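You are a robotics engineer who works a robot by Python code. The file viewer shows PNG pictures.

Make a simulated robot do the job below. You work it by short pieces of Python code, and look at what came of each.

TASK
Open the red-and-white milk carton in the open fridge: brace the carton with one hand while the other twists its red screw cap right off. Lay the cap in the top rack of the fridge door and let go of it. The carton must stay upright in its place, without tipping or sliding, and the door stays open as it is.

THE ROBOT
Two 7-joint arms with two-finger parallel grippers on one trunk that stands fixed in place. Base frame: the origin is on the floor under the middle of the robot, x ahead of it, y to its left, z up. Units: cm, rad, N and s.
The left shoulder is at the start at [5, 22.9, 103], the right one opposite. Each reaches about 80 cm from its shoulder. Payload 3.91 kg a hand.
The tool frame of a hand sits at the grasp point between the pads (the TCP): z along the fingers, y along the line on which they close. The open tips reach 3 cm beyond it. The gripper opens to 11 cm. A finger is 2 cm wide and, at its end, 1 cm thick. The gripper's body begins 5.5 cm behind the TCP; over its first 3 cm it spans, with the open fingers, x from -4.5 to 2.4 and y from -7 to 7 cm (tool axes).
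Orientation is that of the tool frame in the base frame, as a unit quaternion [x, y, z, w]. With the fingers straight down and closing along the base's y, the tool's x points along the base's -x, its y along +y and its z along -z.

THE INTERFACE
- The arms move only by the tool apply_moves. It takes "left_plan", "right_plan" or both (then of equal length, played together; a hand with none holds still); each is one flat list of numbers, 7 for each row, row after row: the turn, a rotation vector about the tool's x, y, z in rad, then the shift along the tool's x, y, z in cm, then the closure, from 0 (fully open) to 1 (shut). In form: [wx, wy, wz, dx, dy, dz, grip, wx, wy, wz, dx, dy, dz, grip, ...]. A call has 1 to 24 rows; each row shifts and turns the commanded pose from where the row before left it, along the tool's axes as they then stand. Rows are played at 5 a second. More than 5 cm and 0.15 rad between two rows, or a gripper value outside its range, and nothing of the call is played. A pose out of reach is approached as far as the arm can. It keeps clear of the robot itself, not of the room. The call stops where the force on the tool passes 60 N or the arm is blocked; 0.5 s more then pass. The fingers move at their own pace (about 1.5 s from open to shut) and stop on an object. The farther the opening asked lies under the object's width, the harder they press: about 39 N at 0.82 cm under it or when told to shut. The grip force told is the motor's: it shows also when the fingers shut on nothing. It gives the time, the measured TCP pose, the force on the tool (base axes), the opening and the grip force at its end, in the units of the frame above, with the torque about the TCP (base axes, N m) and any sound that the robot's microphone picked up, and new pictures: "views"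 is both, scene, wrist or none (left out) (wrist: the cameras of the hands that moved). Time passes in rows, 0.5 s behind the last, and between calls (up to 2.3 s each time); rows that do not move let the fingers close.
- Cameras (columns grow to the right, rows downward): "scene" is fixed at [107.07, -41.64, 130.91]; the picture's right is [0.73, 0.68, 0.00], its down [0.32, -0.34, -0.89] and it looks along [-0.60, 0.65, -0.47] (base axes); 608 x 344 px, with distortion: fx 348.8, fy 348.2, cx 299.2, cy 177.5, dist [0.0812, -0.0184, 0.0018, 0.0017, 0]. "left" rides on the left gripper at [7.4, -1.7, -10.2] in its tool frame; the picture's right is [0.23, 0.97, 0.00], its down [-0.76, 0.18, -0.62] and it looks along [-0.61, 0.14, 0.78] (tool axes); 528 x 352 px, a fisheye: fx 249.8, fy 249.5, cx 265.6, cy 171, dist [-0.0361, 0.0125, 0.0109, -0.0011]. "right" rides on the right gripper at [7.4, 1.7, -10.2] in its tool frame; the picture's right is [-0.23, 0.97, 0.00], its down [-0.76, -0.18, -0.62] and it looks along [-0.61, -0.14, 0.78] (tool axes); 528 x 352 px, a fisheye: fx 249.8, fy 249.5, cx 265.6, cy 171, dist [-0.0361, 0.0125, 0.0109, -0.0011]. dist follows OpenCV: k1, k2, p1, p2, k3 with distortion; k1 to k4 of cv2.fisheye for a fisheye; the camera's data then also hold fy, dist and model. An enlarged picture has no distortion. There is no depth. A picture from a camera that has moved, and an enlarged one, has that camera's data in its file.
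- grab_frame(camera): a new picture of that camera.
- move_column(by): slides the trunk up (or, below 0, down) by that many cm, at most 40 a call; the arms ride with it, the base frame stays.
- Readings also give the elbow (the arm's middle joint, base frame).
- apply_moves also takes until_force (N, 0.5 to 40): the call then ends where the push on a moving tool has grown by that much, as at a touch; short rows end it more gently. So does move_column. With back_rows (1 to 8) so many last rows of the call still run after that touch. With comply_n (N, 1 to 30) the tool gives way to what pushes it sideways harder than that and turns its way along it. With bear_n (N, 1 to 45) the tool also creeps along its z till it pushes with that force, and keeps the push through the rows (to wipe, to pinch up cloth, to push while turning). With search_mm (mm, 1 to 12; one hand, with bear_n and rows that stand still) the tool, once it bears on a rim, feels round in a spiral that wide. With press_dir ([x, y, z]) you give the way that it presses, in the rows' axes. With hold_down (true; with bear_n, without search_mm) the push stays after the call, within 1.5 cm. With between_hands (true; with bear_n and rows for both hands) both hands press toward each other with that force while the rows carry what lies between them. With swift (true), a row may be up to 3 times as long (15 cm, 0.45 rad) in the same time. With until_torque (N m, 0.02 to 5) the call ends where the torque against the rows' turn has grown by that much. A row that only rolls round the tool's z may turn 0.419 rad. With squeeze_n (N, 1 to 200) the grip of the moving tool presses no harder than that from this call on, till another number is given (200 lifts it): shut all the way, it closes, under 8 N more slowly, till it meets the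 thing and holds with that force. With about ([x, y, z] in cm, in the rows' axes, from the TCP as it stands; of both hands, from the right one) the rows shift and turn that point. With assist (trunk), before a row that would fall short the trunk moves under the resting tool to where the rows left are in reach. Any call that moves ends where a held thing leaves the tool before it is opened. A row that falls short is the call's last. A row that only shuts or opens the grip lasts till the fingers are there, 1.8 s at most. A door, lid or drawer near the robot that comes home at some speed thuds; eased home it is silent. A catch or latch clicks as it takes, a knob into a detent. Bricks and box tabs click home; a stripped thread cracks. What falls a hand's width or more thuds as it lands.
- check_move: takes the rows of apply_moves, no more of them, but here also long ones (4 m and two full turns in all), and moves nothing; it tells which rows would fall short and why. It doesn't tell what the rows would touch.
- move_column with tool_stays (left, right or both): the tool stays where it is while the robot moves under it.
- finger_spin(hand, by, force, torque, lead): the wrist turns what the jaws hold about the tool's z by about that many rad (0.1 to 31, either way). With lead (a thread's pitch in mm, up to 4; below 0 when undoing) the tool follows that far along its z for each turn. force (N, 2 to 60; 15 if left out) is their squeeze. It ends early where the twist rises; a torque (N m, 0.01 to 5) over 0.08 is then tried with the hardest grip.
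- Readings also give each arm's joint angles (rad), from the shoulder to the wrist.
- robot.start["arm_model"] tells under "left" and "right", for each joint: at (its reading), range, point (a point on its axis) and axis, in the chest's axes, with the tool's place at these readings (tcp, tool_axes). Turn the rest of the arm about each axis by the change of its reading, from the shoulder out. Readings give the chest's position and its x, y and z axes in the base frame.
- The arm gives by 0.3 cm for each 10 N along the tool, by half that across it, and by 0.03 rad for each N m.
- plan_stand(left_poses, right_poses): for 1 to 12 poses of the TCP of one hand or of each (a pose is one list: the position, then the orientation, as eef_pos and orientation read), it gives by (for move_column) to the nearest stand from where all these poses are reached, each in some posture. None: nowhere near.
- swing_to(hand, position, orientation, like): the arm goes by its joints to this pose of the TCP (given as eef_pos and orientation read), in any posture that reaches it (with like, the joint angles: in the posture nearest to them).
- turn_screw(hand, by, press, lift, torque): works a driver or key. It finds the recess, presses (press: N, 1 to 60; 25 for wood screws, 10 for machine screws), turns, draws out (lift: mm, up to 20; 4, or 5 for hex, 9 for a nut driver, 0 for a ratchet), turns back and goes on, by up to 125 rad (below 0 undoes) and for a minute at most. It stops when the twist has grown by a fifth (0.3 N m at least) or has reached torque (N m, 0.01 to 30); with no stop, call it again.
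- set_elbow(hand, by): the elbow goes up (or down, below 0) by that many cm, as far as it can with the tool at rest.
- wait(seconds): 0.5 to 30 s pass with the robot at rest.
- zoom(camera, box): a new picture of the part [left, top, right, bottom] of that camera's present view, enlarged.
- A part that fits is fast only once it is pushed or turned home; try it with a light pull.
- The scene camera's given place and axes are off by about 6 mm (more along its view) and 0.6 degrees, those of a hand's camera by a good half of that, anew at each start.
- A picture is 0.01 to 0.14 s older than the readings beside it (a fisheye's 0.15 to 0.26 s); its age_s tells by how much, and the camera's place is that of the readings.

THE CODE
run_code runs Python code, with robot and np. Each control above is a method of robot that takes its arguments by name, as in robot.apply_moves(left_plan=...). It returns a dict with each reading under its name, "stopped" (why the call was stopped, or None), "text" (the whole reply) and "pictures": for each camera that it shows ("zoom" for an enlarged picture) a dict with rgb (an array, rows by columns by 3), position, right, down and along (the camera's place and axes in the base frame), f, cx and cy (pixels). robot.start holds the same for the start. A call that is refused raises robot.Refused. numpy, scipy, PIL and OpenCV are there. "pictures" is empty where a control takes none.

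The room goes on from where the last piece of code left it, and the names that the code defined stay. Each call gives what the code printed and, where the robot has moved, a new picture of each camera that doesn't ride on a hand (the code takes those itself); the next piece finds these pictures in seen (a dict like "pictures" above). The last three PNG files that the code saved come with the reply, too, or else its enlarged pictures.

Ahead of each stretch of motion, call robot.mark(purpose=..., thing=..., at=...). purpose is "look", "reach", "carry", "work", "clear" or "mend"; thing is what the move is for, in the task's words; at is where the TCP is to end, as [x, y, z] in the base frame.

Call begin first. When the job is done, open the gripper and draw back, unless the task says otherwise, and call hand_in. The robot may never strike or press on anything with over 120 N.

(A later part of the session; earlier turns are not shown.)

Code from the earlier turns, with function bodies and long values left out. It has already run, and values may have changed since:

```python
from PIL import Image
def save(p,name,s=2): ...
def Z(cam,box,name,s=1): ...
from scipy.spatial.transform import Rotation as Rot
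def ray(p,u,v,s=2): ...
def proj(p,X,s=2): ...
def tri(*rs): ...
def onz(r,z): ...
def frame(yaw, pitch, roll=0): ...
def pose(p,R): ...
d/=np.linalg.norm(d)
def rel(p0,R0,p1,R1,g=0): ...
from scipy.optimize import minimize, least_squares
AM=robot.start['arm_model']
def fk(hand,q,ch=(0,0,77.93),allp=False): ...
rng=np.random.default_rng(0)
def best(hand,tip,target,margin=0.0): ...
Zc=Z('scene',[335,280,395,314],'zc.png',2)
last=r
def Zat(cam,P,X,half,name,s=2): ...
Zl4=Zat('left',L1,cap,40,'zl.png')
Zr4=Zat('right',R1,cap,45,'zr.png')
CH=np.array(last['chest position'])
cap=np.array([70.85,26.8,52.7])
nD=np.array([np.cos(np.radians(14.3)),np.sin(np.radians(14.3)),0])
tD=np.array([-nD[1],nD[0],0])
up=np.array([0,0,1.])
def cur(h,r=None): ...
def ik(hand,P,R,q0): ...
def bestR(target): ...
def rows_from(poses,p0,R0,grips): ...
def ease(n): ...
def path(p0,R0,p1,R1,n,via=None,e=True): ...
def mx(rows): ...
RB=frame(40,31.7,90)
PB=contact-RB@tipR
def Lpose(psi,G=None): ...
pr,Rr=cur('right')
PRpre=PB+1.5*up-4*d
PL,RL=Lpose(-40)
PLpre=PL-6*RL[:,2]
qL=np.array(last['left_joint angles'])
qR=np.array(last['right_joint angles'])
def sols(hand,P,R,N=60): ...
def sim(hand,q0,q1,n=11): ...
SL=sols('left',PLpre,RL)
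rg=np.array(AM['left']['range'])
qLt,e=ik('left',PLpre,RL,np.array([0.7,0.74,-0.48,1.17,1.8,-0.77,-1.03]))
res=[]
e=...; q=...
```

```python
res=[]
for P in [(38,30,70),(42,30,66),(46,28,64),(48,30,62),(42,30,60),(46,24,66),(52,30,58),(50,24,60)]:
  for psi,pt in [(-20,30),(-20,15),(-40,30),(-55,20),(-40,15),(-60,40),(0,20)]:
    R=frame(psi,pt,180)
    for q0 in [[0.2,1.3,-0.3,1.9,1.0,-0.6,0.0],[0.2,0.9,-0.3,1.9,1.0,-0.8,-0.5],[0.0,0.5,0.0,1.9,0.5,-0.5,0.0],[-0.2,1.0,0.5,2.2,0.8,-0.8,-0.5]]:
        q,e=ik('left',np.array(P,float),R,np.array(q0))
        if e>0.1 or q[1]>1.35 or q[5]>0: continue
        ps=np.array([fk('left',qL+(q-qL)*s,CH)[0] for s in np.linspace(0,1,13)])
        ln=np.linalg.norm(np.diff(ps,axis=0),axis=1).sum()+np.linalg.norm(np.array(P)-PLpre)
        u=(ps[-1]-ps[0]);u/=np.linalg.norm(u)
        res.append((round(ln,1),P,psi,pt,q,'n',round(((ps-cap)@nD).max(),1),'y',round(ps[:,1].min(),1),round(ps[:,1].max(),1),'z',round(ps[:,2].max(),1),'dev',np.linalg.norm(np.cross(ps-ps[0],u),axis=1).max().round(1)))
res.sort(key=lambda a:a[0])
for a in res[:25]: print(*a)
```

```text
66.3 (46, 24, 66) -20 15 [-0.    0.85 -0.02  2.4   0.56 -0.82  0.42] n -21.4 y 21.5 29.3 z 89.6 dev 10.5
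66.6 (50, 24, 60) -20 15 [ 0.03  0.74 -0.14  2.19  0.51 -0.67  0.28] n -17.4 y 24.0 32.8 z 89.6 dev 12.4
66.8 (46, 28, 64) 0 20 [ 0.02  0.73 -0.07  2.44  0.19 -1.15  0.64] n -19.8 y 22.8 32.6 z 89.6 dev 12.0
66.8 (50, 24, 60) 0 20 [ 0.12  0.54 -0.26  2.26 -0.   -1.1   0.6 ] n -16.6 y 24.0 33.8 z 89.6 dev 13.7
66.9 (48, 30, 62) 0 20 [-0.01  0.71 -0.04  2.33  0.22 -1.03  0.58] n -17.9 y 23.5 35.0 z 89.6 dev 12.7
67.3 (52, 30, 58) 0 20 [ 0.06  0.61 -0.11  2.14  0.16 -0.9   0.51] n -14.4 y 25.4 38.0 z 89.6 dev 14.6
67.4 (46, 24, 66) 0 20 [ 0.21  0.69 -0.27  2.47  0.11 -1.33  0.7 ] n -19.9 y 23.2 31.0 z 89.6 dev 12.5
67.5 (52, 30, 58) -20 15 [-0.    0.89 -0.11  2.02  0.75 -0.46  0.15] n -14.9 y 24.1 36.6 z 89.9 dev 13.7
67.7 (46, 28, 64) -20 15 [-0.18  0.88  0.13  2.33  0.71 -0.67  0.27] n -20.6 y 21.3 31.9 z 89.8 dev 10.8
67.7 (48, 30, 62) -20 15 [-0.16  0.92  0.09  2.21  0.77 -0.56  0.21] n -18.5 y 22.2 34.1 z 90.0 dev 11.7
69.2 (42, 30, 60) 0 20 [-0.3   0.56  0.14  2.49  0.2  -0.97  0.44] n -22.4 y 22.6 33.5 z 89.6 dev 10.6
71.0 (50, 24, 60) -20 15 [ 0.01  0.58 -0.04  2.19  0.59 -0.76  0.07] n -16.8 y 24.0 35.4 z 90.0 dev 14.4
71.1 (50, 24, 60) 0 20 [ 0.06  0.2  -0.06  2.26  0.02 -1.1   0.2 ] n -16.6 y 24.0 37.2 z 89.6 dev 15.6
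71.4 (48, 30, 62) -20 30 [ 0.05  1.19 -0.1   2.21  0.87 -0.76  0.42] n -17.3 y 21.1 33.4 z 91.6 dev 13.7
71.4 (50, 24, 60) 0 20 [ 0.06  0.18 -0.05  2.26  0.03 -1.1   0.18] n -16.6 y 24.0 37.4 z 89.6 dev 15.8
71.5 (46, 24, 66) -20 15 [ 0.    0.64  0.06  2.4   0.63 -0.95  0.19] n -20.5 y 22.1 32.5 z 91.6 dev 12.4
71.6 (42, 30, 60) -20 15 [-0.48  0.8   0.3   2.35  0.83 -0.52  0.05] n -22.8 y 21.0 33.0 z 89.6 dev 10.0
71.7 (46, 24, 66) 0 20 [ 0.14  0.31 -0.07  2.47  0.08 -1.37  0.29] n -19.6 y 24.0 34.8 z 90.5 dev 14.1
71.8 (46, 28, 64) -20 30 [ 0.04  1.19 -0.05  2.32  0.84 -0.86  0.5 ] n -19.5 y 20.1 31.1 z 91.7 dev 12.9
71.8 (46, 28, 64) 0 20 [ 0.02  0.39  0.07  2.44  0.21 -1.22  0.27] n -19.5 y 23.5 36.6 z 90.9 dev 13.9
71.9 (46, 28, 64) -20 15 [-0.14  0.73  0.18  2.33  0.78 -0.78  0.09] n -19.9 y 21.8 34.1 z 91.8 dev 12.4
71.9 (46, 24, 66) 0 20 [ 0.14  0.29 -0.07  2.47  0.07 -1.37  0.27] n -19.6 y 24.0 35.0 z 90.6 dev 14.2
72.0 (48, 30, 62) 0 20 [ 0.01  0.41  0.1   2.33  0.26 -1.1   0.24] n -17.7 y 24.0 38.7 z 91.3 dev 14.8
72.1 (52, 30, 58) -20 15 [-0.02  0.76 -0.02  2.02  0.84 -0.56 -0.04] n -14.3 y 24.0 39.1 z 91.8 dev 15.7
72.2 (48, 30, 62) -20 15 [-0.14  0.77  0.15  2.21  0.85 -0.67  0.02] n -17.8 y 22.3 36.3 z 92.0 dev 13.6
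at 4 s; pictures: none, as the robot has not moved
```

```python
def boxpts(lo,hi,st=0.7):
    ax=[np.linspace(a,b,max(2,int((b-a)/st)+1)) for a,b in zip(lo,hi)]
    g=np.stack(np.meshgrid(*ax,indexing='ij'),-1).reshape(-1,3)
    return g[((np.abs(g-lo)<1e-6)|(np.abs(g-hi)<1e-6)).any(1)]
def gboxes(hand,op):
    h=op/2; cy=-1.7 if hand=='left' else 1.7
    B=[((-1,h,0.2),(1,h+1,3)),((-1,h,-5.5),(1,h+1.5,0.2)),((-1,-h-1,0.2),(1,-h,3)),((-1,-h-1.5,-5.5),(1,-h,0.2)),
       ((-2.4,-5.8,-10.5),(2.4,5.8,-5.5)),((-1,-max(h+1.5,5.8),-6.8),(1,max(h+1.5,5.8),-5.5)),((-4.5,-2,-9.8),(-2.4,2,-5.5)),((-3.6,-3.6,-22),(3.6,3.6,-10.5)),((5.5,cy-2,-13.5),(10,cy+2,-9))]
    return [(np.array(a,float),np.array(b,float)) for a,b in B]
def gpts(hand,op): return np.vstack([boxpts(a,b) for a,b in gboxes(hand,op)])
def bdist(X,lo,hi):
    q=np.maximum(np.array(lo)-X,X-np.array(hi)); return (np.linalg.norm(np.maximum(q,0),axis=1)+np.minimum(q.max(1),0)).min()
O=np.array([70.85,26.8,0]); MD=np.stack([nD,tD,up],1)
ENV={'lowrack':((-4.3,-7.9,29.5),(4.2,53.5,37)),'midrack':((-4.0,-7.9,61.6),(4.2,53.5,69)),'midstuff':((-3.6,-3,69),(4.2,40,88)),'toprack':((-4.0,-7.9,91.8),(4.2,53.5,98.6)),
     'door':((4.0,-12,20),(12,58,125)),'milk':((-3.3,-3.3,30),(3.3,3.3,51.75)),'juice':((-3.6,8.5,30),(3.6,15.5,51.75)),'juicecap':((-1.7,10.4,51),(1.4,13.5,53.3))}
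def clear(hand,poses,op):
    g=gpts(hand,op); out={k:1e9 for k in ENV}
    for p,R in poses:
        X=(g@R.T+p-O)@MD
        for k,(a,b) in ENV.items(): out[k]=min(out[k],bdist(X,a,b))
    return {k:round(float(v),1) for k,v in out.items()}
def hh(Lp,opL,Rp,opR=11):
    X=(gpts('left',opL)@Lp[1].T+Lp[0]-Rp[0])@Rp[1]
    return [round(float(bdist(X,a,b)),1) for a,b in gboxes('right',opR)]
def jpath(hand,q0,q1,n=25): return [fk(hand,q0+(q1-q0)*s,CH) for s in np.linspace(0,1,n)]
PL1,RL1=np.array([53,31,58.5]),frame(-20,17,180)
qL1,e=ik('left',PL1,RL1,np.array([0,0.89,-0.11,2.02,0.75,-0.46,0.15])); print(qL1,e,clear('left',jpath('left',qL,qL1),11))
for back,u_ in [(4,1.5),(8,2),(12,2)]:
  for name,qt in [('A',[1.13,-0.11,-1.42,0.95,0.52,-0.56,-0.88]),('B',[1.13,-0.11,-1.42,0.95,-2.62,0.56,2.26])]:
    qt,e=ik('right',PB-back*d+u_*up,RB,np.array(qt)); jp=jpath('right',qR,qt); ps=np.array([a for a,b in jp])
    print(back,name,qt,round(e,2),'len',np.linalg.norm(np.diff(ps,axis=0),axis=1).sum().round(1),clear('right',jp,11),min(min(hh((PL1,RL1),11,x)) for x in jp))
for psi in [-50,-45,-40,-20,-10,-5,0,5]:
    print(psi,clear('left',[Lpose(psi)],3.6),hh(Lpose(psi),3.6,(PB,RB)))
```

```text
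[ 0.06  0.93 -0.14  1.98  0.82 -0.49  0.14] 6.4086373108942965e-06 {'lowrack': 20.6, 'midrack': 4.2, 'midstuff': 4.7, 'toprack': 10.3, 'door': 12.2, 'milk': 12.3, 'juice': 8.4, 'juicecap': 9.4}
4 A [ 1.13 -0.11 -1.42  0.95  0.52 -0.56 -0.88] 0.0 len 65.0 {'lowrack': 10.3, 'midrack': -1.1, 'midstuff': 1.1, 'toprack': 9.7, 'door': 6.9, 'milk': 4.2, 'juice': 12.5, 'juicecap': 14.4} 5.9
4 B [ 1.13 -0.11 -1.42  0.95 -2.62  0.56  2.26] 0.0 len 51.5 {'lowrack': 10.3, 'midrack': 2.6, 'midstuff': 9.6, 'toprack': 12.2, 'door': 8.5, 'milk': 4.2, 'juice': 12.5, 'juicecap': 14.4} 6.0
8 A [ 1.1   0.03 -1.39  1.24  0.44 -0.7  -0.79] 0.0 len 61.7 {'lowrack': 14.1, 'midrack': 2.1, 'midstuff': 3.6, 'toprack': 11.1, 'door': 10.0, 'milk': 8.2, 'juice': 15.4, 'juicecap': 17.4} 7.3
8 B [ 1.1   0.03 -1.39  1.24 -2.7   0.7   2.35] 0.0 len 48.3 {'lowrack': 14.1, 'midrack': 4.7, 'midstuff': 11.3, 'toprack': 13.8, 'door': 11.9, 'milk': 8.2, 'juice': 15.4, 'juicecap': 17.4} 7.3
12 A [ 1.08  0.14 -1.38  1.47  0.39 -0.81 -0.74] 0.0 len 59.2 {'lowrack': 17.9, 'midrack': 5.0, 'midstuff': 6.1, 'toprack': 12.5, 'door': 12.8, 'milk': 12.0, 'juice': 18.6, 'juicecap': 20.6} 8.3
12 B [ 1.08  0.14 -1.38  1.47 -2.75  0.81  2.4 ] 0.0 len 46.0 {'lowrack': 17.9, 'midrack': 7.5, 'midstuff': 13.5, 'toprack': 15.3, 'door': 15.1, 'milk': 11.9, 'juice': 18.6, 'juicecap': 20.6} 8.3
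-50 {'lowrack': 10.9, 'midrack': -1.0, 'midstuff': 4.6, 'toprack': 26.8, 'door': 0.8, 'milk': 0.4, 'juice': 1.3, 'juicecap': 0.9} [11.8, 12.3, 0.4, 2.5, 7.2, 7.4, 8.2, 11.1, 14.8]
-45 {'lowrack': 11.0, 'midrack': -0.5, 'midstuff': 5.6, 'toprack': 27.0, 'door': 0.8, 'milk': 0.4, 'juice': 2.0, 'juicecap': 0.8} [11.9, 12.3, 0.4, 2.3, 6.5, 7.0, 7.4, 10.4, 14.9]
-40 {'lowrack': 11.3, 'midrack': -0.1, 'midstuff': 6.4, 'toprack': 27.3, 'door': 0.8, 'milk': 0.4, 'juice': 2.0, 'juicecap': 0.8} [11.9, 12.4, 0.5, 2.1, 5.8, 6.3, 6.7, 9.8, 15.0]
-20 {'lowrack': 12.7, 'midrack': 0.9, 'midstuff': 7.9, 'toprack': 29.1, 'door': 1.1, 'milk': 0.4, 'juice': 2.0, 'juicecap': 1.9} [11.1, 10.8, 0.3, 1.5, 3.0, 3.5, 3.8, 7.1, 13.0]
-10 {'lowrack': 13.3, 'midrack': 1.3, 'midstuff': 8.3, 'toprack': 29.9, 'door': 1.4, 'milk': 0.4, 'juice': 2.2, 'juicecap': 3.5} [9.3, 9.1, 0.2, 1.1, 1.8, 2.2, 2.5, 5.2, 11.6]
-5 {'lowrack': 13.6, 'midrack': 1.4, 'midstuff': 8.4, 'toprack': 30.3, 'door': 1.6, 'milk': 0.4, 'juice': 2.6, 'juicecap': 4.3} [8.3, 8.0, 0.2, 0.8, 1.1, 1.7, 2.0, 4.3, 10.9]
0 {'lowrack': 13.8, 'midrack': 1.5, 'midstuff': 8.6, 'toprack': 30.4, 'door': 1.8, 'milk': 0.4, 'juice': 3.2, 'juicecap': 5.1} [7.4, 6.9, 0.1, 0.2, 0.5, 1.1, 1.7, 3.6, 10.2]
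5 {'lowrack': 14.0, 'midrack': 1.6, 'midstuff': 8.7, 'toprack': 30.5, 'door': 2.0, 'milk': 0.4, 'juice': 3.9, 'juicecap': 5.9} [6.6, 5.8, 0.1, -0.4, -0.1, 0.5, 1.4, 3.2, 9.4]
at 4 s; pictures: none, as the robot has not moved
```

```python
PL1,RL1=np.array([51,30.5,58.5]),frame(-20,17,180)
qL1,e=ik('left',PL1,RL1,np.array([0,0.89,-0.11,2.02,0.75,-0.46,0.15])); print(qL1,e,clear('left',jpath('left',qL,qL1),11))
robot.mark(purpose='reach',thing='red screw cap',at=[float(a) for a in PL1])
r=robot.swing_to(hand='left',position=[float(a) for a in PL1],orientation=pose(PL1,RL1)[3:],like=[float(a) for a in qL1]); last=r
print(r['text'])
```

```text
[-0.04  0.93 -0.07  2.06  0.77 -0.5   0.17] 2.4597660140027307e-06 {'lowrack': 21.3, 'midrack': 6.1, 'midstuff': 6.4, 'toprack': 11.9, 'door': 14.0, 'milk': 13.7, 'juice': 10.2, 'juicecap': 11.3}
time: 7.3
left_eef_pos: [50.87, 30.58, 58.44]
left_orientation: [0.139, 0.792, -0.103, 0.586]
left_wrist_force: [0.3, 0.1, 0.3]
left_torque: [-0.01, 0.0, -0.02]
left_opening: 10.99
left_grip_force: 0.0
left_joint angles: [-0.021, 1.019, -0.143, 2.058, 0.696, -0.438, 0.326]
left_elbow: [6.72, 49.26, 61.59]
right_eef_pos: [47.71, -5.78, 89.63]
right_orientation: [0.0, 1.0, 0.001, 0.001]
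right_wrist_force: [0.4, 0.7, 0.0]
right_torque: [-0.02, 0.0, 0.03]
right_opening: 11.02
right_grip_force: 0.1
right_joint angles: [2.152, 0.185, -1.487, 1.016, -1.15, 2.011, -2.189]
right_elbow: [30.79, -26.51, 95.36]
trunk travel left (down, up): [0.0, 50.3]
chest position: [0.03, 0.02, 77.84]
chest axes: [[1.0, 0.0, 0.0], [0.0, 1.0, 0.0], [0.0, 0.0, 1.0]]
at 7 s; pictures: scene
```

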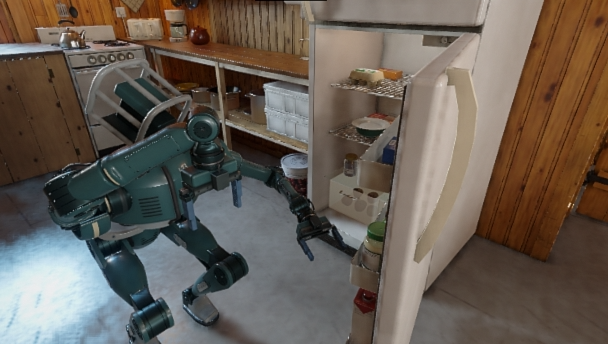

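```python
CH=np.array([0,0,78.0])
L2=robot.grab_frame(camera='left')['pictures']['left']; save(L2,'l.png')
Zl5=Zat('left',L2,cap,60,'zl.png')
PR1=PB-13*d+2*up
qR1,e=ik('right',PR1,RB,np.array([1.08,0.14,-1.38,1.47,0.39,-0.81,-0.74])); jp=jpath('right',qR,qR1)
print(qR1,e,clear('right',jp,11),min(min(hh(cur('left'),11,x)) for x in jp))
robot.mark(purpose='reach',thing='milk carton',at=[float(a) for a in PR1])
r=robot.swing_to(hand='right',position=[float(a) for a in PR1],orientation=pose(PR1,RB)[3:],like=[float(a) for a in qR1]); last=r
print(r['text'])
R2=robot.grab_frame(camera='right')['pictures']['right']; save(R2,'r.png')
```

```text
[ 1.08  0.16 -1.38  1.52  0.39 -0.84 -0.73] 1.7764537532899077e-06 {'lowrack': 18.8, 'midrack': 5.7, 'midstuff': 6.8, 'toprack': 12.9, 'door': 13.5, 'milk': 12.8, 'juice': 19.4, 'juicecap': 21.5} 9.3
time: 11.5
left_eef_pos: [50.92, 30.6, 58.48]
left_orientation: [0.14, 0.791, -0.103, 0.586]
left_wrist_force: [-0.1, 0.0, -0.8]
left_torque: [0.03, 0.01, -0.01]
left_opening: 10.99
left_grip_force: 0.0
left_joint angles: [-0.017, 1.019, -0.143, 2.056, 0.696, -0.438, 0.323]
left_elbow: [6.72, 49.19, 61.49]
right_eef_pos: [54.83, 12.79, 54.88]
right_orientation: [0.792, -0.366, 0.205, -0.442]
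right_wrist_force: [0.9, -0.2, 0.2]
right_torque: [0.02, 0.0, 0.02]
right_opening: 11.02
right_grip_force: 0.0
right_joint angles: [1.072, 0.164, -1.367, 1.518, 0.394, -0.838, -0.744]
right_elbow: [32.43, -25.89, 63.44]
trunk travel left (down, up): [0.0, 50.3]
chest position: [0.03, 0.02, 77.87]
chest axes: [[1.0, 0.0, 0.0], [0.0, 1.0, 0.0], [0.0, 0.0, 1.0]]
at 12 s; pictures: scene, l.png, zl.png, r.png
```

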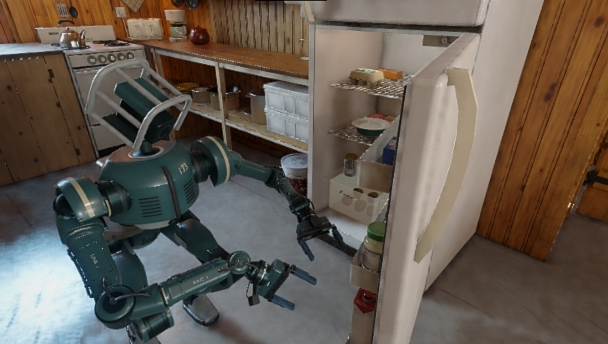

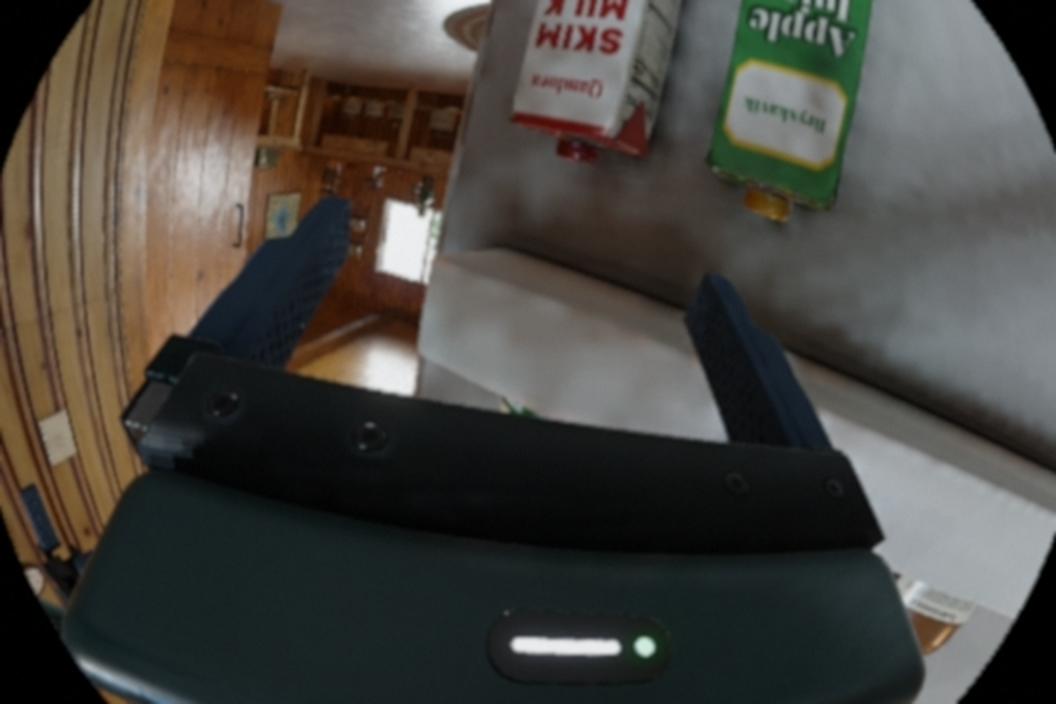

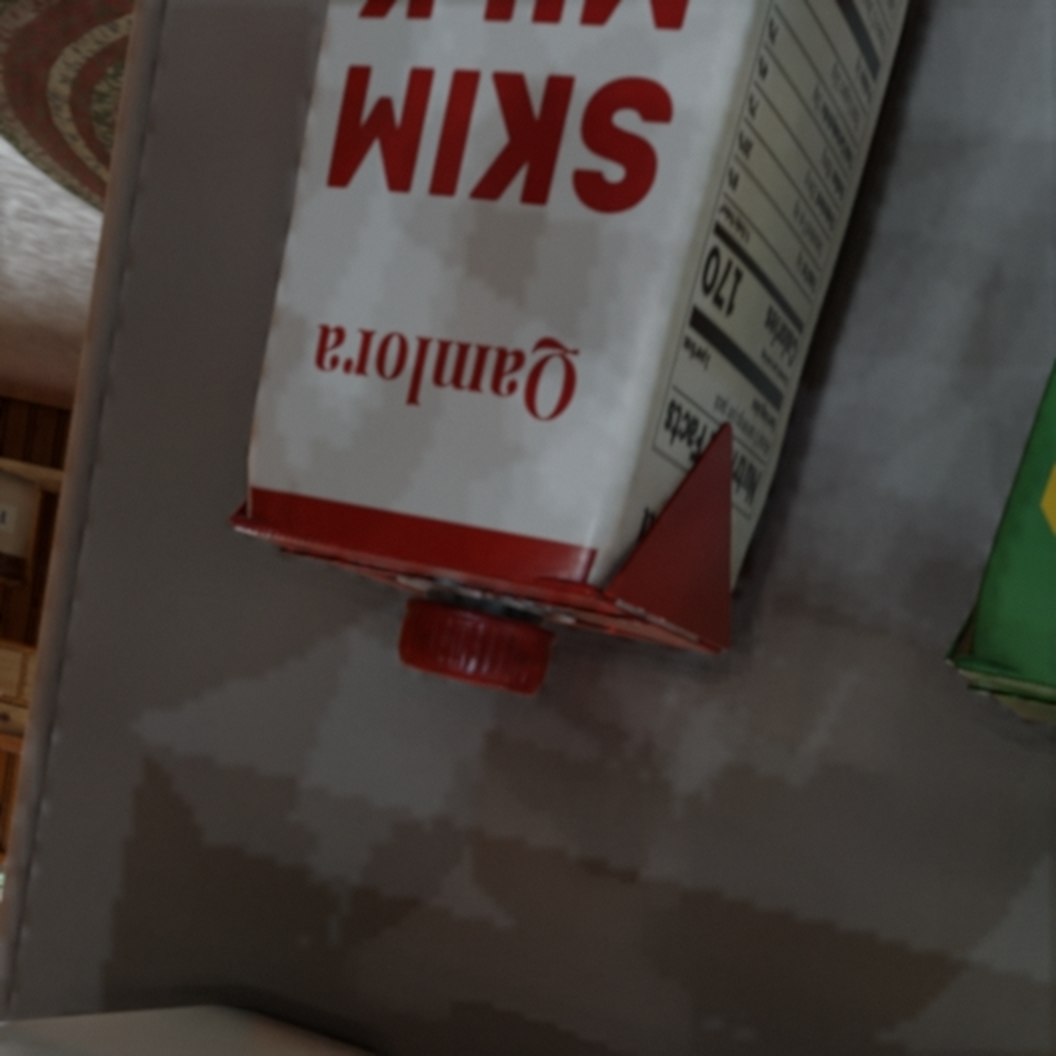

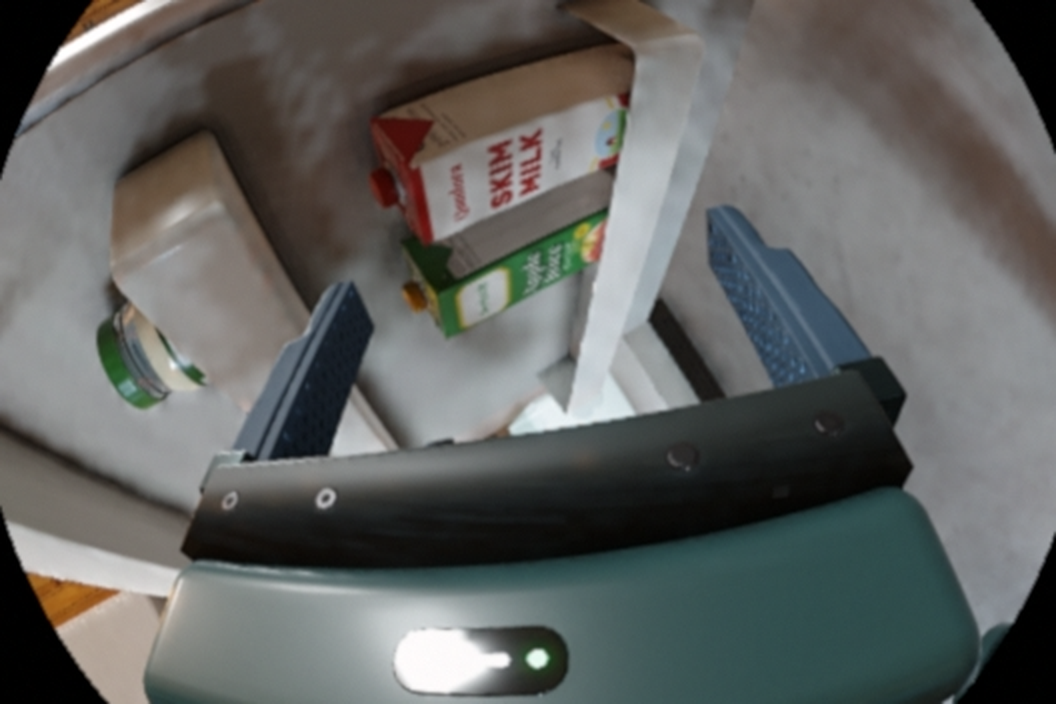

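```python
Zr5=Zat('right',R2,cap-up*1.5,48,'zr.png')
SC=seen['scene']
Zs5=Zat('scene',SC,cur('left')[0]+[-4,2,2],50,'zs.png')
Zl6=Zat('left',L2,[69,24,63],90,'zl.png')
```

```text
at 12 s; pictures: zr.png, zs.png, zl.png
```

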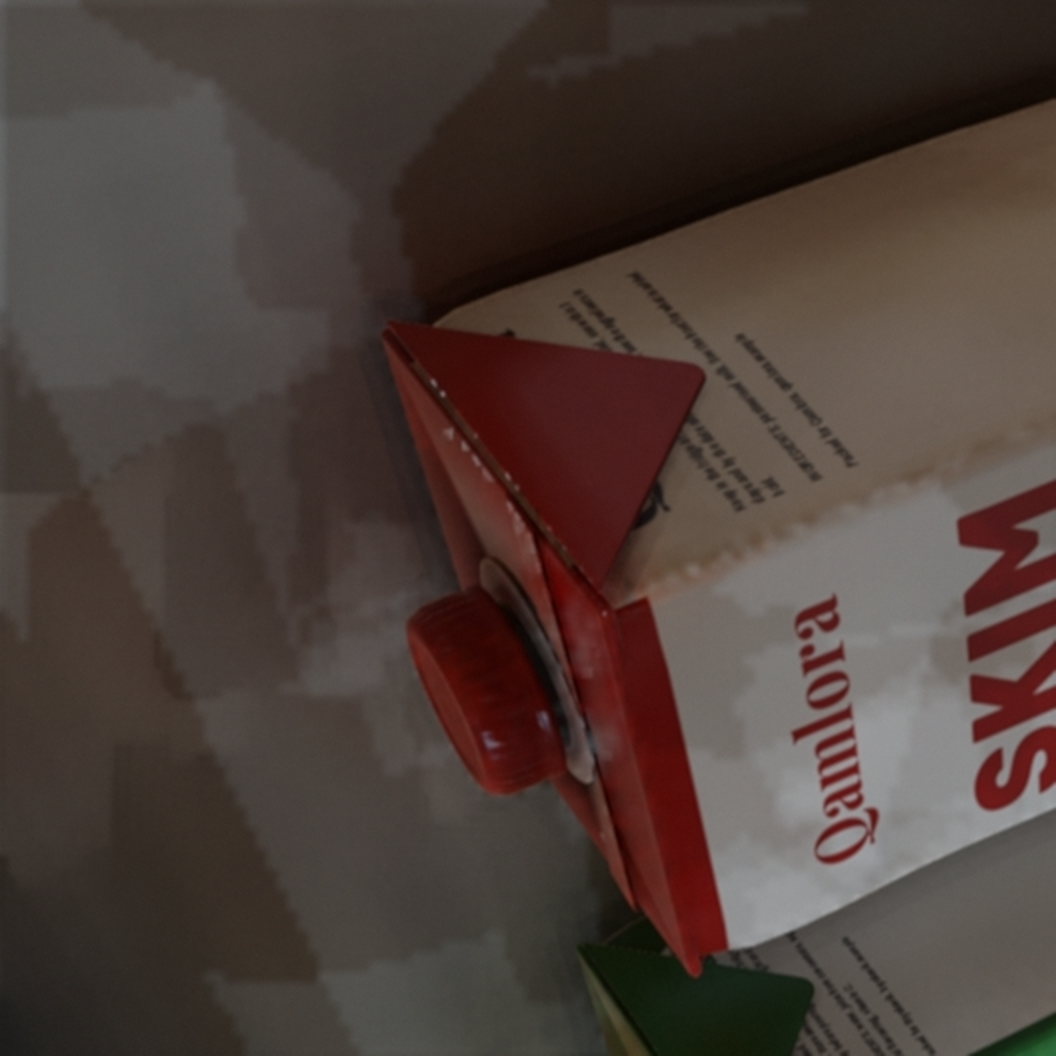

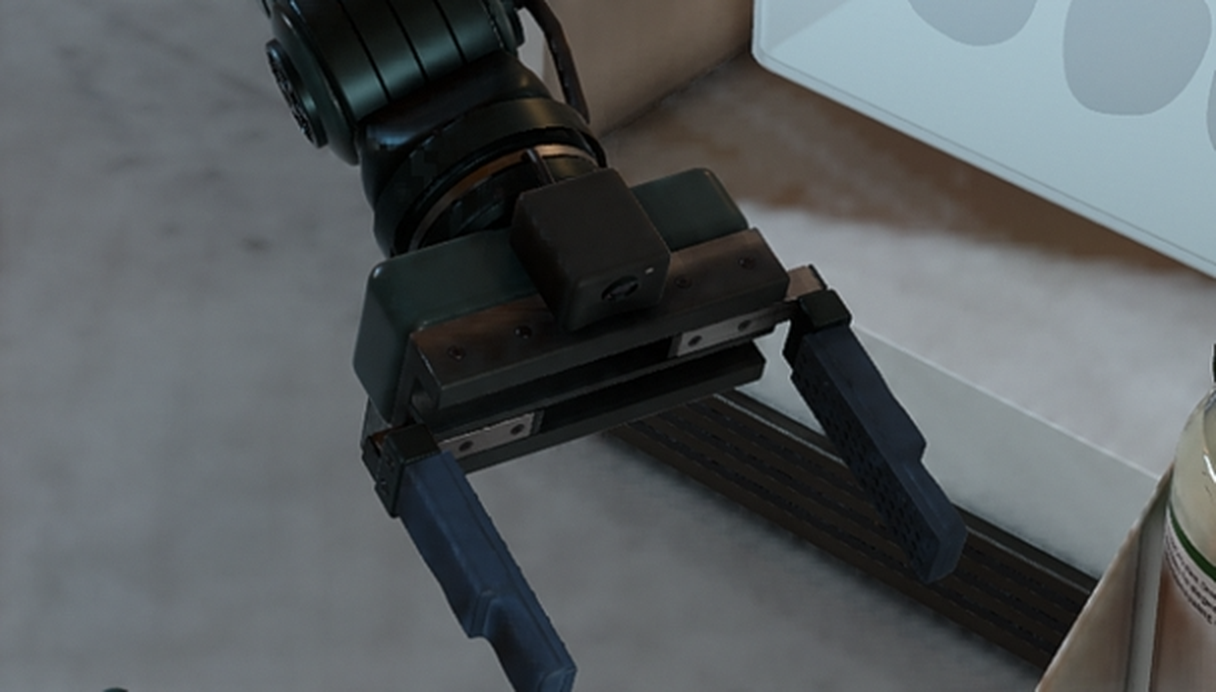

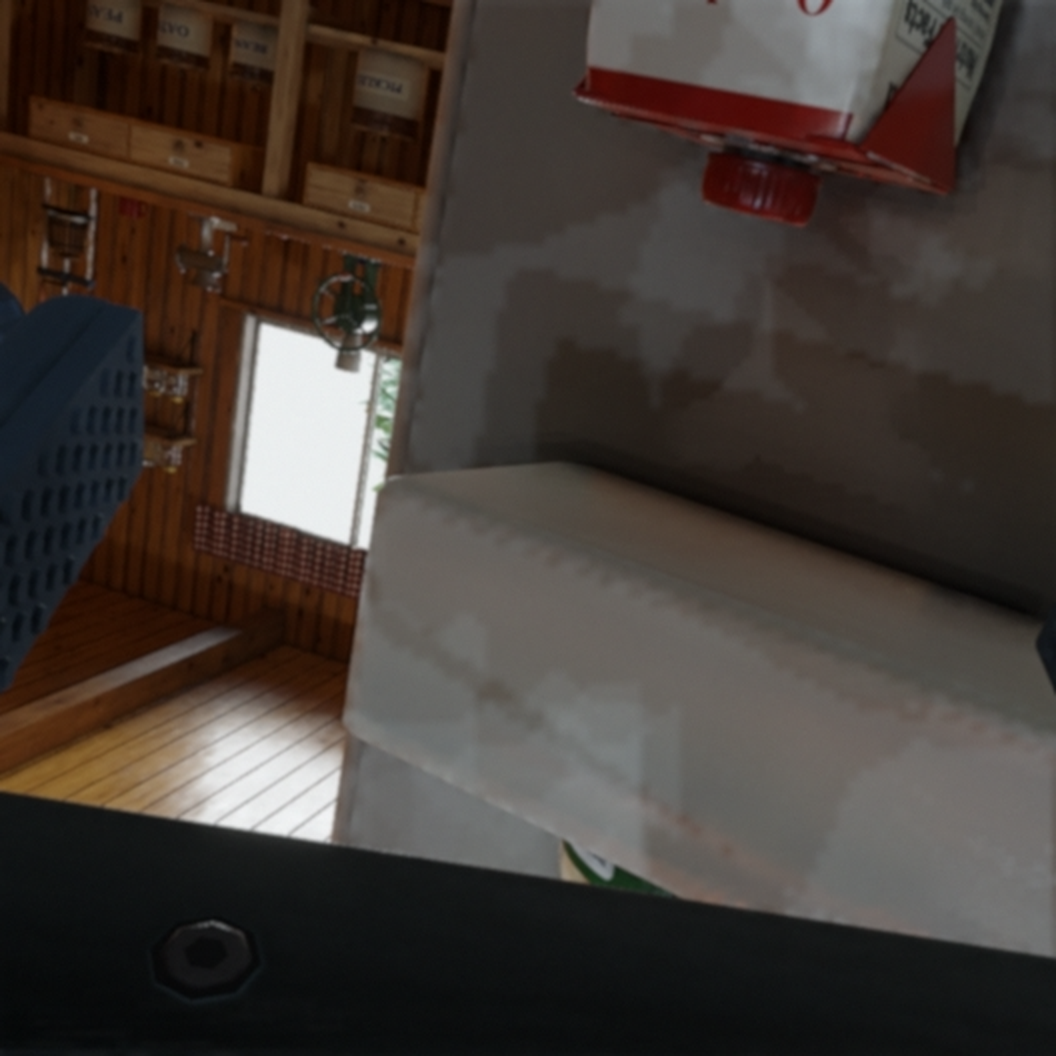

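```python
obs={'c1':[(Zl4,'l',373,401),(Zr4,'r',287,566),(Zc,'s',375,432),(Zl5,'l',233,523),(Zr5,'r',606,612)],
'c2':[(Zl4,'l',702,393),(Zr4,'r',516,476),(Zl5,'l',606,598),(Zr5,'r',694,975)],
'c3':[(Zl4,'l',728,622),(Zr4,'r',526,648),(Zl5,'l',723,651)],
'c4':[(Zl4,'l',411,628),(Zr4,'r',307,733),(Zr5,'r',386,331)],
'cap':[(Zl4,'l',550,559),(Zr4,'r',430,627),(Zc,'s',676,279),(Zl5,'l',469,680),(Zr5,'r',449,710)],
'flap':[(Zc,'s',577,682),(Zr5,'r',703,368),(Zr4,'r',246,621)]}
for k,v in obs.items(): print(k,tri(*[ray(p,u,w) for p,c,u,w in v]),'near only',tri(*[ray(p,u,w) for p,c,u,w in v[-2:]]))
# fingertip pictures
for cam,P,hp in [('left',L2,cur('left')),('right',R2,cur('right'))]:
    print(cam,proj(P,[hp[0]+hp[1]@np.array([x,y,3]) for y in (-5.5,5.5) for x in (1,-1)]))
Zf=[Zat('left',L2,cur('left')[0]+cur('left')[1]@np.array([0,-5.5,3]),35,'f1.png'),Zat('left',L2,cur('left')[0]+cur('left')[1]@np.array([0,5.5,3]),35,'f2.png'),Zat('right',R2,cur('right')[0]+cur('right')[1]@np.array([0,-5.5,3]),35,'f3.png')]
from PIL import ImageDraw
ims=[]
for p,h,y in zip(Zf,['left','left','right'],[-5.5,5.5,-5.5]):
    im=Image.fromarray(np.clip(p['rgb'].astype(float)*1.8,0,255).astype(np.uint8)); dr=ImageDraw.Draw(im)
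    for x in (1,-1):
        for yy in (y,y+np.sign(y)):
            u,v=proj(p,cur(h)[0]+cur(h)[1]@np.array([x,yy,3]),1)[0]; dr.ellipse([u-2,v-2,u+2,v+2],fill='yellow')
    ims.append(np.array(im))
Image.fromarray(np.hstack(ims)).save('f.png')
import os
for f in ['f1.png','f2.png','f3.png']: os.remove(f)
```

```text
c1 (array([68.27, 22.67, 52.16]), array([0.11, 0.19, 0.42, 0.22, 0.33])) near only (array([67.86, 22.62, 52.32]), array([0.04, 0.04]))
c2 (array([66.51, 29.05, 52.23]), array([0.18, 0.4 , 0.11, 0.22])) near only (array([66.38, 29.18, 52.32]), array([0.04, 0.04]))
c3 (array([72.96, 30.69, 52.11]), array([0.21, 0.18, 0.12])) near only (array([73.03, 30.59, 52.17]), array([0.1, 0.1]))
c4 (array([74.37, 24.16, 52.31]), array([0.04, 0.28, 0.24])) near only (array([74.33, 24.1 , 52.36]), array([0.26, 0.26]))
cap (array([70.58, 26.7 , 53.62]), array([0.23, 0.33, 0.35, 0.18, 0.31])) near only (array([70.25, 26.66, 53.81]), array([0.04, 0.04]))
flap (array([71.76, 23.53, 48.98]), array([0.12, 0.38, 0.34])) near only (array([71.39, 23.17, 49.3 ]), array([0.31, 0.31]))
left [[366.16 208.78]
 [362.46 265.66]
 [711.46 281.32]
 [688.   329.12]]
right [[358.65 283.34]
 [381.9  331.07]
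 [703.45 211.26]
 [706.73 267.67]]
at 12 s; pictures: f.png
```

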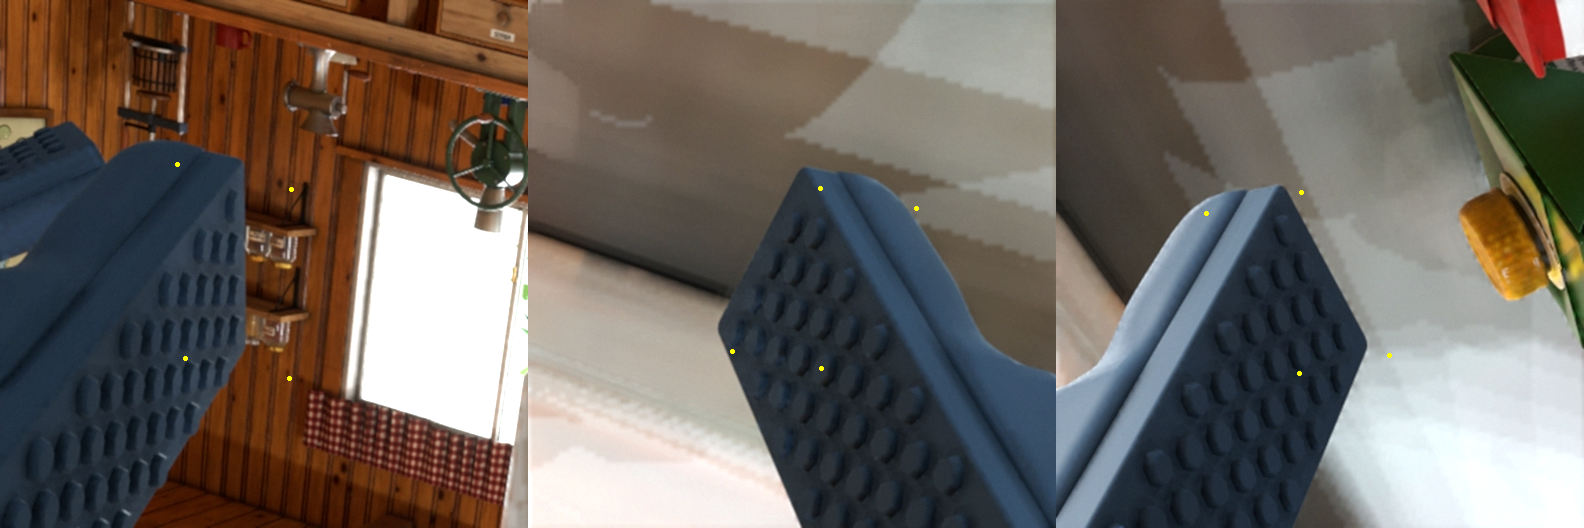

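```python
Zf.append(Zat('right',R2,cur('right')[0]+cur('right')[1]@np.array([0,5.5,3]),35,'f4.png',1))
im=Image.fromarray(np.clip(Zf[3]['rgb'].astype(float)*1.5,0,255).astype(np.uint8)); im.save('f4.png')
```

```text
at 12 s; pictures: f4.png
```

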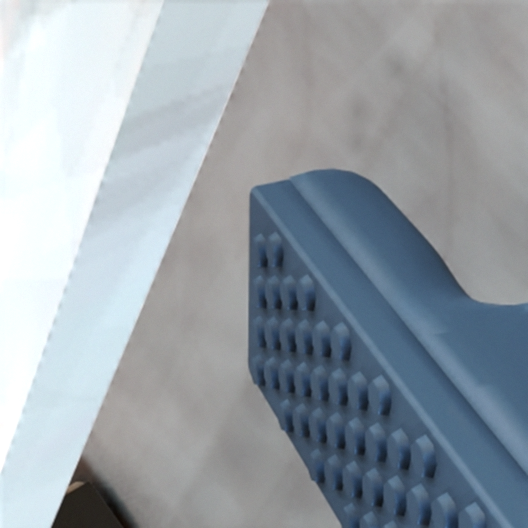

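```python
fobs=[(Zf[0],'l','left',(1,-1),243,159),(Zf[0],'l','left',(-1,-1),246,344),(Zf[1],'l','left',(1,1),804-528,166),(Zf[1],'l','left',(-1,1),717-528,330),
      (Zf[2],'r','right',(1,-1),1283-1056,184),(Zf[2],'r','right',(-1,-1),1368-1056,347),(Zf[3],'r','right',(1,1),250,186),(Zf[3],'r','right',(-1,1),248,371)]
HP={'left':cur('left'),'right':cur('right')}
def corr(p,x):
    M=np.stack([p['right'],p['down'],p['along']],1); U,_,Vt=np.linalg.svd(M); M=U@Vt
    M2=M@Rot.from_rotvec(x[3:6]).as_matrix(); q=dict(p); q.update(position=np.array(p['position'])+M@x[:3],right=M2[:,0],down=M2[:,1],along=M2[:,2]); return q
def rres(r,X): o,dd=r; v=X-o; return v-dd*(v@dd)
keys=list(obs)
def unpack(x): return {'l':x[0:6],'r':x[6:12],'s':x[12:18]},x[18:21],x[21:].reshape(-1,3)
def F(x):
    c,fg,Xs=unpack(x); out=[]
    for k,X in zip(keys,Xs):
        for p,cc,u,v in obs[k]:
            dist=np.linalg.norm(X-p['position']); out+=list(rres(ray(corr(p,c[cc]),u,v),X)/np.hypot(0.06,0.0015*dist))
    for p,cc,h,(sx,sy),u,v in fobs:
        X=HP[h][0]+HP[h][1]@np.array([sx*(1+fg[0]),sy*(5.5+fg[1]),3+fg[2]]); out+=list(rres(ray(corr(p,c[cc]),u,v,1),X)/0.03)
    for cc,s in [('l',0.6),('r',0.6),('s',1)]: out+=list(c[cc][:3]/(0.4*s))+list(c[cc][3:]/(0.007*s))
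    out+=list(fg/0.1); return np.array(out)
x0=np.r_[np.zeros(21),np.concatenate([tri(*[ray(p,u,w) for p,c,u,w in obs[k]])[0] for k in keys])]
s=least_squares(F,x0); CAL,fg,Xs=unpack(s.x); print(2*s.cost,len(s.fun))
for k in CAL: print(k,CAL[k][:3],np.degrees(CAL[k][3:]))
print(fg)
for k,X in zip(keys,Xs): print(k,X)
print('centre',Xs[:4].mean(0),'sides',[np.linalg.norm(Xs[i]-Xs[(i+1)%4]).round(2) for i in range(4)])
def cr(p,cc,u,v,s=2): return ray(corr(p,CAL[cc]),u,v,s)
print('mid rack bottom corner',tri(cr(Zl6,'l',388,481),cr(Zr4,'r',326,775),cr(Zc,'s',303,55)))
print('mid rack bottom back',tri(cr(Zl6,'l',566,462),cr(R2,'r',208,131)))
```

```text
32.01303635616944 114
l [ 0.32  0.32 -0.19] [ 0.22 -0.07 -0.11]
r [-0.06  0.14 -0.22] [ 0.19  0.42 -0.23]
s [-0.09 -0.09  0.02] [ 0.16 -0.16  0.  ]
[0.   0.24 0.07]
c1 [68.01 22.86 52.29]
c2 [66.44 29.42 52.24]
c3 [72.69 31.03 52.27]
c4 [74.39 24.5  52.26]
cap [70.33 26.92 53.75]
flap [71.45 23.65 49.09]
centre [70.38 26.95 52.27] sides [np.float64(6.74), np.float64(6.44), np.float64(6.74), np.float64(6.59)]
mid rack bottom corner (array([68.76, 19.36, 62.21]), array([0.13, 0.1 , 0.15]))
mid rack bottom back (array([76.9 , 21.56, 62.01]), array([0., 0.]))
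at 12 s; pictures: none, as the robot has not moved
```

```python
p,R=HP['left']
def ontool(r,ax,val):
    o,dd=r; o=R.T@(o-p); dd=R.T@dd; return o+dd*(val-o[ax])/dd[ax]
for uv in [(517,196),(612,168),(670,254),(572,285)]: print('box',ontool(cr(Zs5,'s',*uv),0,-4.5))
for uv in [(372,266),(708,168),(412,333),(757,229),(442,387),(790,276)]: print('body',ontool(cr(Zs5,'s',*uv),0,-2.4))
print('tip',ontool(cr(Zs5,'s',941,553),0,-1))
# cap silhouette
def onplane(r,P0,N): o,dd=r; return o+dd*((P0-o)@N)/(dd@N)
cx=np.array([70.35,26.93,53]); N=cx-np.array(Zl5['position']); N[2]=0; N/=np.linalg.norm(N); sd=np.cross(up,N)
for uv in [(406,603),(399,650),(407,668),(556,632),(548,672),(535,693)]:
    X=onplane(cr(Zl5,'l',*uv),cx,N); print('cap edge',round((X-cx)@sd,2),round(X[2],2))
```

```text
box [-4.5  -1.81 -8.81]
box [-4.5   1.17 -8.81]
box [-4.5   1.23 -5.55]
box [-4.5  -1.83 -5.52]
body [-2.4  -5.65 -9.42]
body [-2.4   4.99 -9.35]
body [-2.4  -5.63 -6.95]
body [-2.4   5.22 -6.9 ]
body [-2.4  -5.68 -5.03]
body [-2.4   5.25 -5.09]
tip [-1.    5.19  3.72]
cap edge -1.4 52.81
cap edge -1.34 53.59
cap edge -1.13 53.85
cap edge 1.31 52.7
cap edge 1.35 53.37
cap edge 1.22 53.76
at 12 s; pictures: none, as the robot has not moved
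```

```python
def gboxes(hand,op):
    h=op/2+0.1; cy=-1.7 if hand=='left' else 1.7
    B=[((-1,h,0.2),(1,h+1,3)),((-1,h,-5.5),(1,h+1.5,0.2)),((-1,-h-1,0.2),(1,-h,3)),((-1,-h-1.5,-5.5),(1,-h,0.2)),
       ((-2.4,-5.5,-10.0),(2.4,5.5,-5.5)),((-1,-max(h+1.5,5.5),-6.8),(1,max(h+1.5,5.5),-5.5)),((-4.5,-1.6,-9.4),(-2.4,1.6,-5.5)),((-3.6,-3.6,-22),(3.6,3.6,-10.0)),((5.5,cy-2,-13.5),(10,cy+2,-9))]
    return [(np.array(a,float),np.array(b,float)) for a,b in B]
cap=np.array([70.35,26.93,53.25]); corner=np.array([68.0,22.86,52.27]); O=np.array([70.35,26.93,0])
ENV.update({'midrack':((-3.7,-7.9,62.1),(4.9,53.5,69.3)),'midstuff':((-3.3,-3,69),(4.9,40,88)),'door':((4.7,-12,20),(12,58,125)),'milk':((-3.3,-3.4,30),(3.3,3.4,52.27)),'juice':((-3.4,8.5,30),(3.4,15.5,52.27)),'juicecap':((-1.5,10.5,51),(1.4,13.4,53.8))})
contact=corner+0.8*nD+0.25*tD
tipR=np.array([0,-5.6,3.])
for c,q,p_,r_ in bestR(contact+d*3)[-1:]:
    z=r_[:,2]; print('spare',round(3-np.sqrt(2*c),2),q,p_,np.degrees([np.arctan2(z[1],z[0]),-np.arcsin(z[2])]))
RB=frame(40.5,31,90); PB=contact-RB@tipR
PITCH=17; GT=np.array([0.74,0,1.98])
for psi in [-50,-45,-40,-20,-10,-5,0]:
    print(psi,clear('left',[Lpose(psi),Lpose(psi,cap+0.5*up)],3.5),hh(Lpose(psi),3.5,(PB,RB))[2:7])
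pl,Rl=cur('left'); pr,Rr=cur('right')
PRh=PB+1.2*up
PLp,RLp=Lpose(-40); PLp=PLp-3.5*nD+0.8*up
n=10
pathR=path(pr,Rr,PRh,RB,n,via=PRh-5*d+0.7*up); pathL=path(pl,Rl,PLp,RLp,n)
rR=rows_from(pathR,pr,Rr,[0]*n); rL=rows_from(pathL,pl,Rl,np.minimum(0.62,np.linspace(0.15,0.9,n)))
print(mx(rR),mx(rL),clear('right',pathR,11),clear('left',pathL[:5],8),clear('left',pathL[5:],5))
print(robot.check_move(left_plan=rL,right_plan=rR)['text'])
for psi in [-40,-45,-10,-5,0,5]:
    a=rows_from([Lpose(-40),Lpose(psi)],PLp,RLp,[0.7,0.7]); b=rows_from([(PB,RB),(PB,RB)],PRh,RB,[0,0])
    print(psi,robot.check_move(left_plan=rL+a,right_plan=rR+b)['text'])
```

```text
spare 0.65 [ 1.19 -0.4  -1.57  0.33  1.1  -0.27 -1.33] [65.1  19.98 48.76] [40.1  31.49]
-50 {'lowrack': 10.7, 'midrack': -0.5, 'midstuff': 5.0, 'toprack': 27.0, 'door': 1.5, 'milk': 0.4, 'juice': 1.5, 'juicecap': 0.5} [0.4, 2.4, 7.7, 7.5, 8.9]
-45 {'lowrack': 10.8, 'midrack': -0.1, 'midstuff': 5.9, 'toprack': 27.2, 'door': 1.5, 'milk': 0.4, 'juice': 1.6, 'juicecap': 0.5} [0.4, 2.4, 7.3, 7.3, 8.2]
-40 {'lowrack': 11.1, 'midrack': 0.2, 'midstuff': 6.6, 'toprack': 27.5, 'door': 1.5, 'milk': 0.4, 'juice': 1.6, 'juicecap': 0.5} [0.4, 2.2, 6.6, 7.0, 7.4]
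-20 {'lowrack': 12.4, 'midrack': 1.1, 'midstuff': 7.7, 'toprack': 29.3, 'door': 1.9, 'milk': 0.4, 'juice': 1.6, 'juicecap': 2.4} [0.3, 1.6, 3.8, 4.1, 4.5]
-10 {'lowrack': 13.1, 'midrack': 1.4, 'midstuff': 8.0, 'toprack': 30.0, 'door': 2.2, 'milk': 0.4, 'juice': 2.1, 'juicecap': 3.9} [0.0, 1.1, 2.5, 2.8, 3.1]
-5 {'lowrack': 13.3, 'midrack': 1.6, 'midstuff': 8.1, 'toprack': 30.0, 'door': 2.4, 'milk': 0.4, 'juice': 2.7, 'juicecap': 4.7} [0.1, 0.9, 1.8, 2.2, 2.4]
0 {'lowrack': 13.5, 'midrack': 1.8, 'midstuff': 8.2, 'toprack': 30.1, 'door': 2.6, 'milk': 0.4, 'juice': 3.3, 'juicecap': 5.5} [0.0, 0.6, 1.1, 1.6, 1.9]
(np.float64(0.001), np.float64(1.63)) (np.float64(0.043), np.float64(1.92)) {'lowrack': 6.9, 'midrack': 4.8, 'midstuff': 11.5, 'toprack': 31.2, 'door': 6.3, 'milk': 1.2, 'juice': 10.7, 'juicecap': 12.5} {'lowrack': 18.1, 'midrack': 5.4, 'midstuff': 11.0, 'toprack': 30.2, 'door': 10.1, 'milk': 5.0, 'juice': 4.1, 'juicecap': 5.9} {'lowrack': 13.2, 'midrack': 2.0, 'midstuff': 7.9, 'toprack': 28.1, 'door': 4.4, 'milk': 1.2, 'juice': 2.4, 'juicecap': 2.4}
every row is in reach
-40 every row is in reach
-45 every row is in reach
-10 every row is in reach
-5 every row is in reach
0 every row is in reach
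5 every row is in reach
at 12 s; pictures: scene
```

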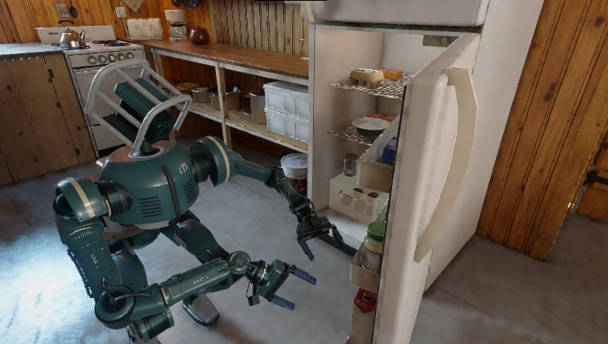

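```python
contact=corner+0.9*nD+0.1*tD; PB=contact-RB@tipR
PRh=PB+1.0*up
pathR=path(pr,Rr,PRh,RB,n,via=PRh-5*d+0.7*up)
rR=rows_from(pathR,pr,Rr,[0]*n)
def show(r,hs=('left','right')):
    print('t',r['time'],'stopped',r['stopped'])
    for h in hs: print(h,np.array(r[h+'_eef_pos']),'F',r[h+'_wrist_force'],'T',r[h+'_torque'],'open',r[h+'_opening'],'grip',r[h+'_grip_force'],'q',np.array(r[h+'_joint angles']))
    ex=[l for l in r['text'].split('\n') if not l.startswith(('left_','right_','time','chest','trunk travel'))]
    if ex: print(ex)
robot.mark(purpose='reach',thing='milk carton and its red screw cap',at=[float(a) for a in PRh])
r=robot.apply_moves(left_plan=rL,right_plan=rR,views='wrist'); last=r; show(r)
pr,Rr=cur('right'); print('tip',pr+Rr@tipR,'want',contact+up, 'left want',PLp)
L3=robot.grab_frame(camera='left')['pictures']['left']; R3=robot.grab_frame(camera='right')['pictures']['right']
Zl7=Zat('left',L3,cap-[0,2,0],75,'zl.png'); Zr7=Zat('right',R3,contact,60,'zr.png'); Zs7=Zat('scene',SC,contact+up,30,'zs.png')
```

```text
t 14.1 stopped None
left [65.76 27.08 55.38] F [0.3, -0.6, 0.3] T [0.04, -0.02, 0.03] open 4.14 grip 0.0 q [ 0.73  0.73 -0.64  1.22  1.91 -0.6  -1.05]
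right [64.62 19.5  50.22] F [-0.2, 0.2, -0.2] T [0.0, 0.04, 0.04] open 11.02 grip 0.1 q [ 1.16 -0.3  -1.43  0.54  0.77 -0.36 -1.14]
["left joints allow a turn about the tool's z of: [1.92, -4.538]", "right joints allow a turn about the tool's z of: [1.745, -2.618]"]
tip [68.78 23.   53.5 ] want [68.85 23.18 53.27] left want [65.67 27.14 55.34]
at 14 s; pictures: scene, zl.png, zr.png, zs.png
```

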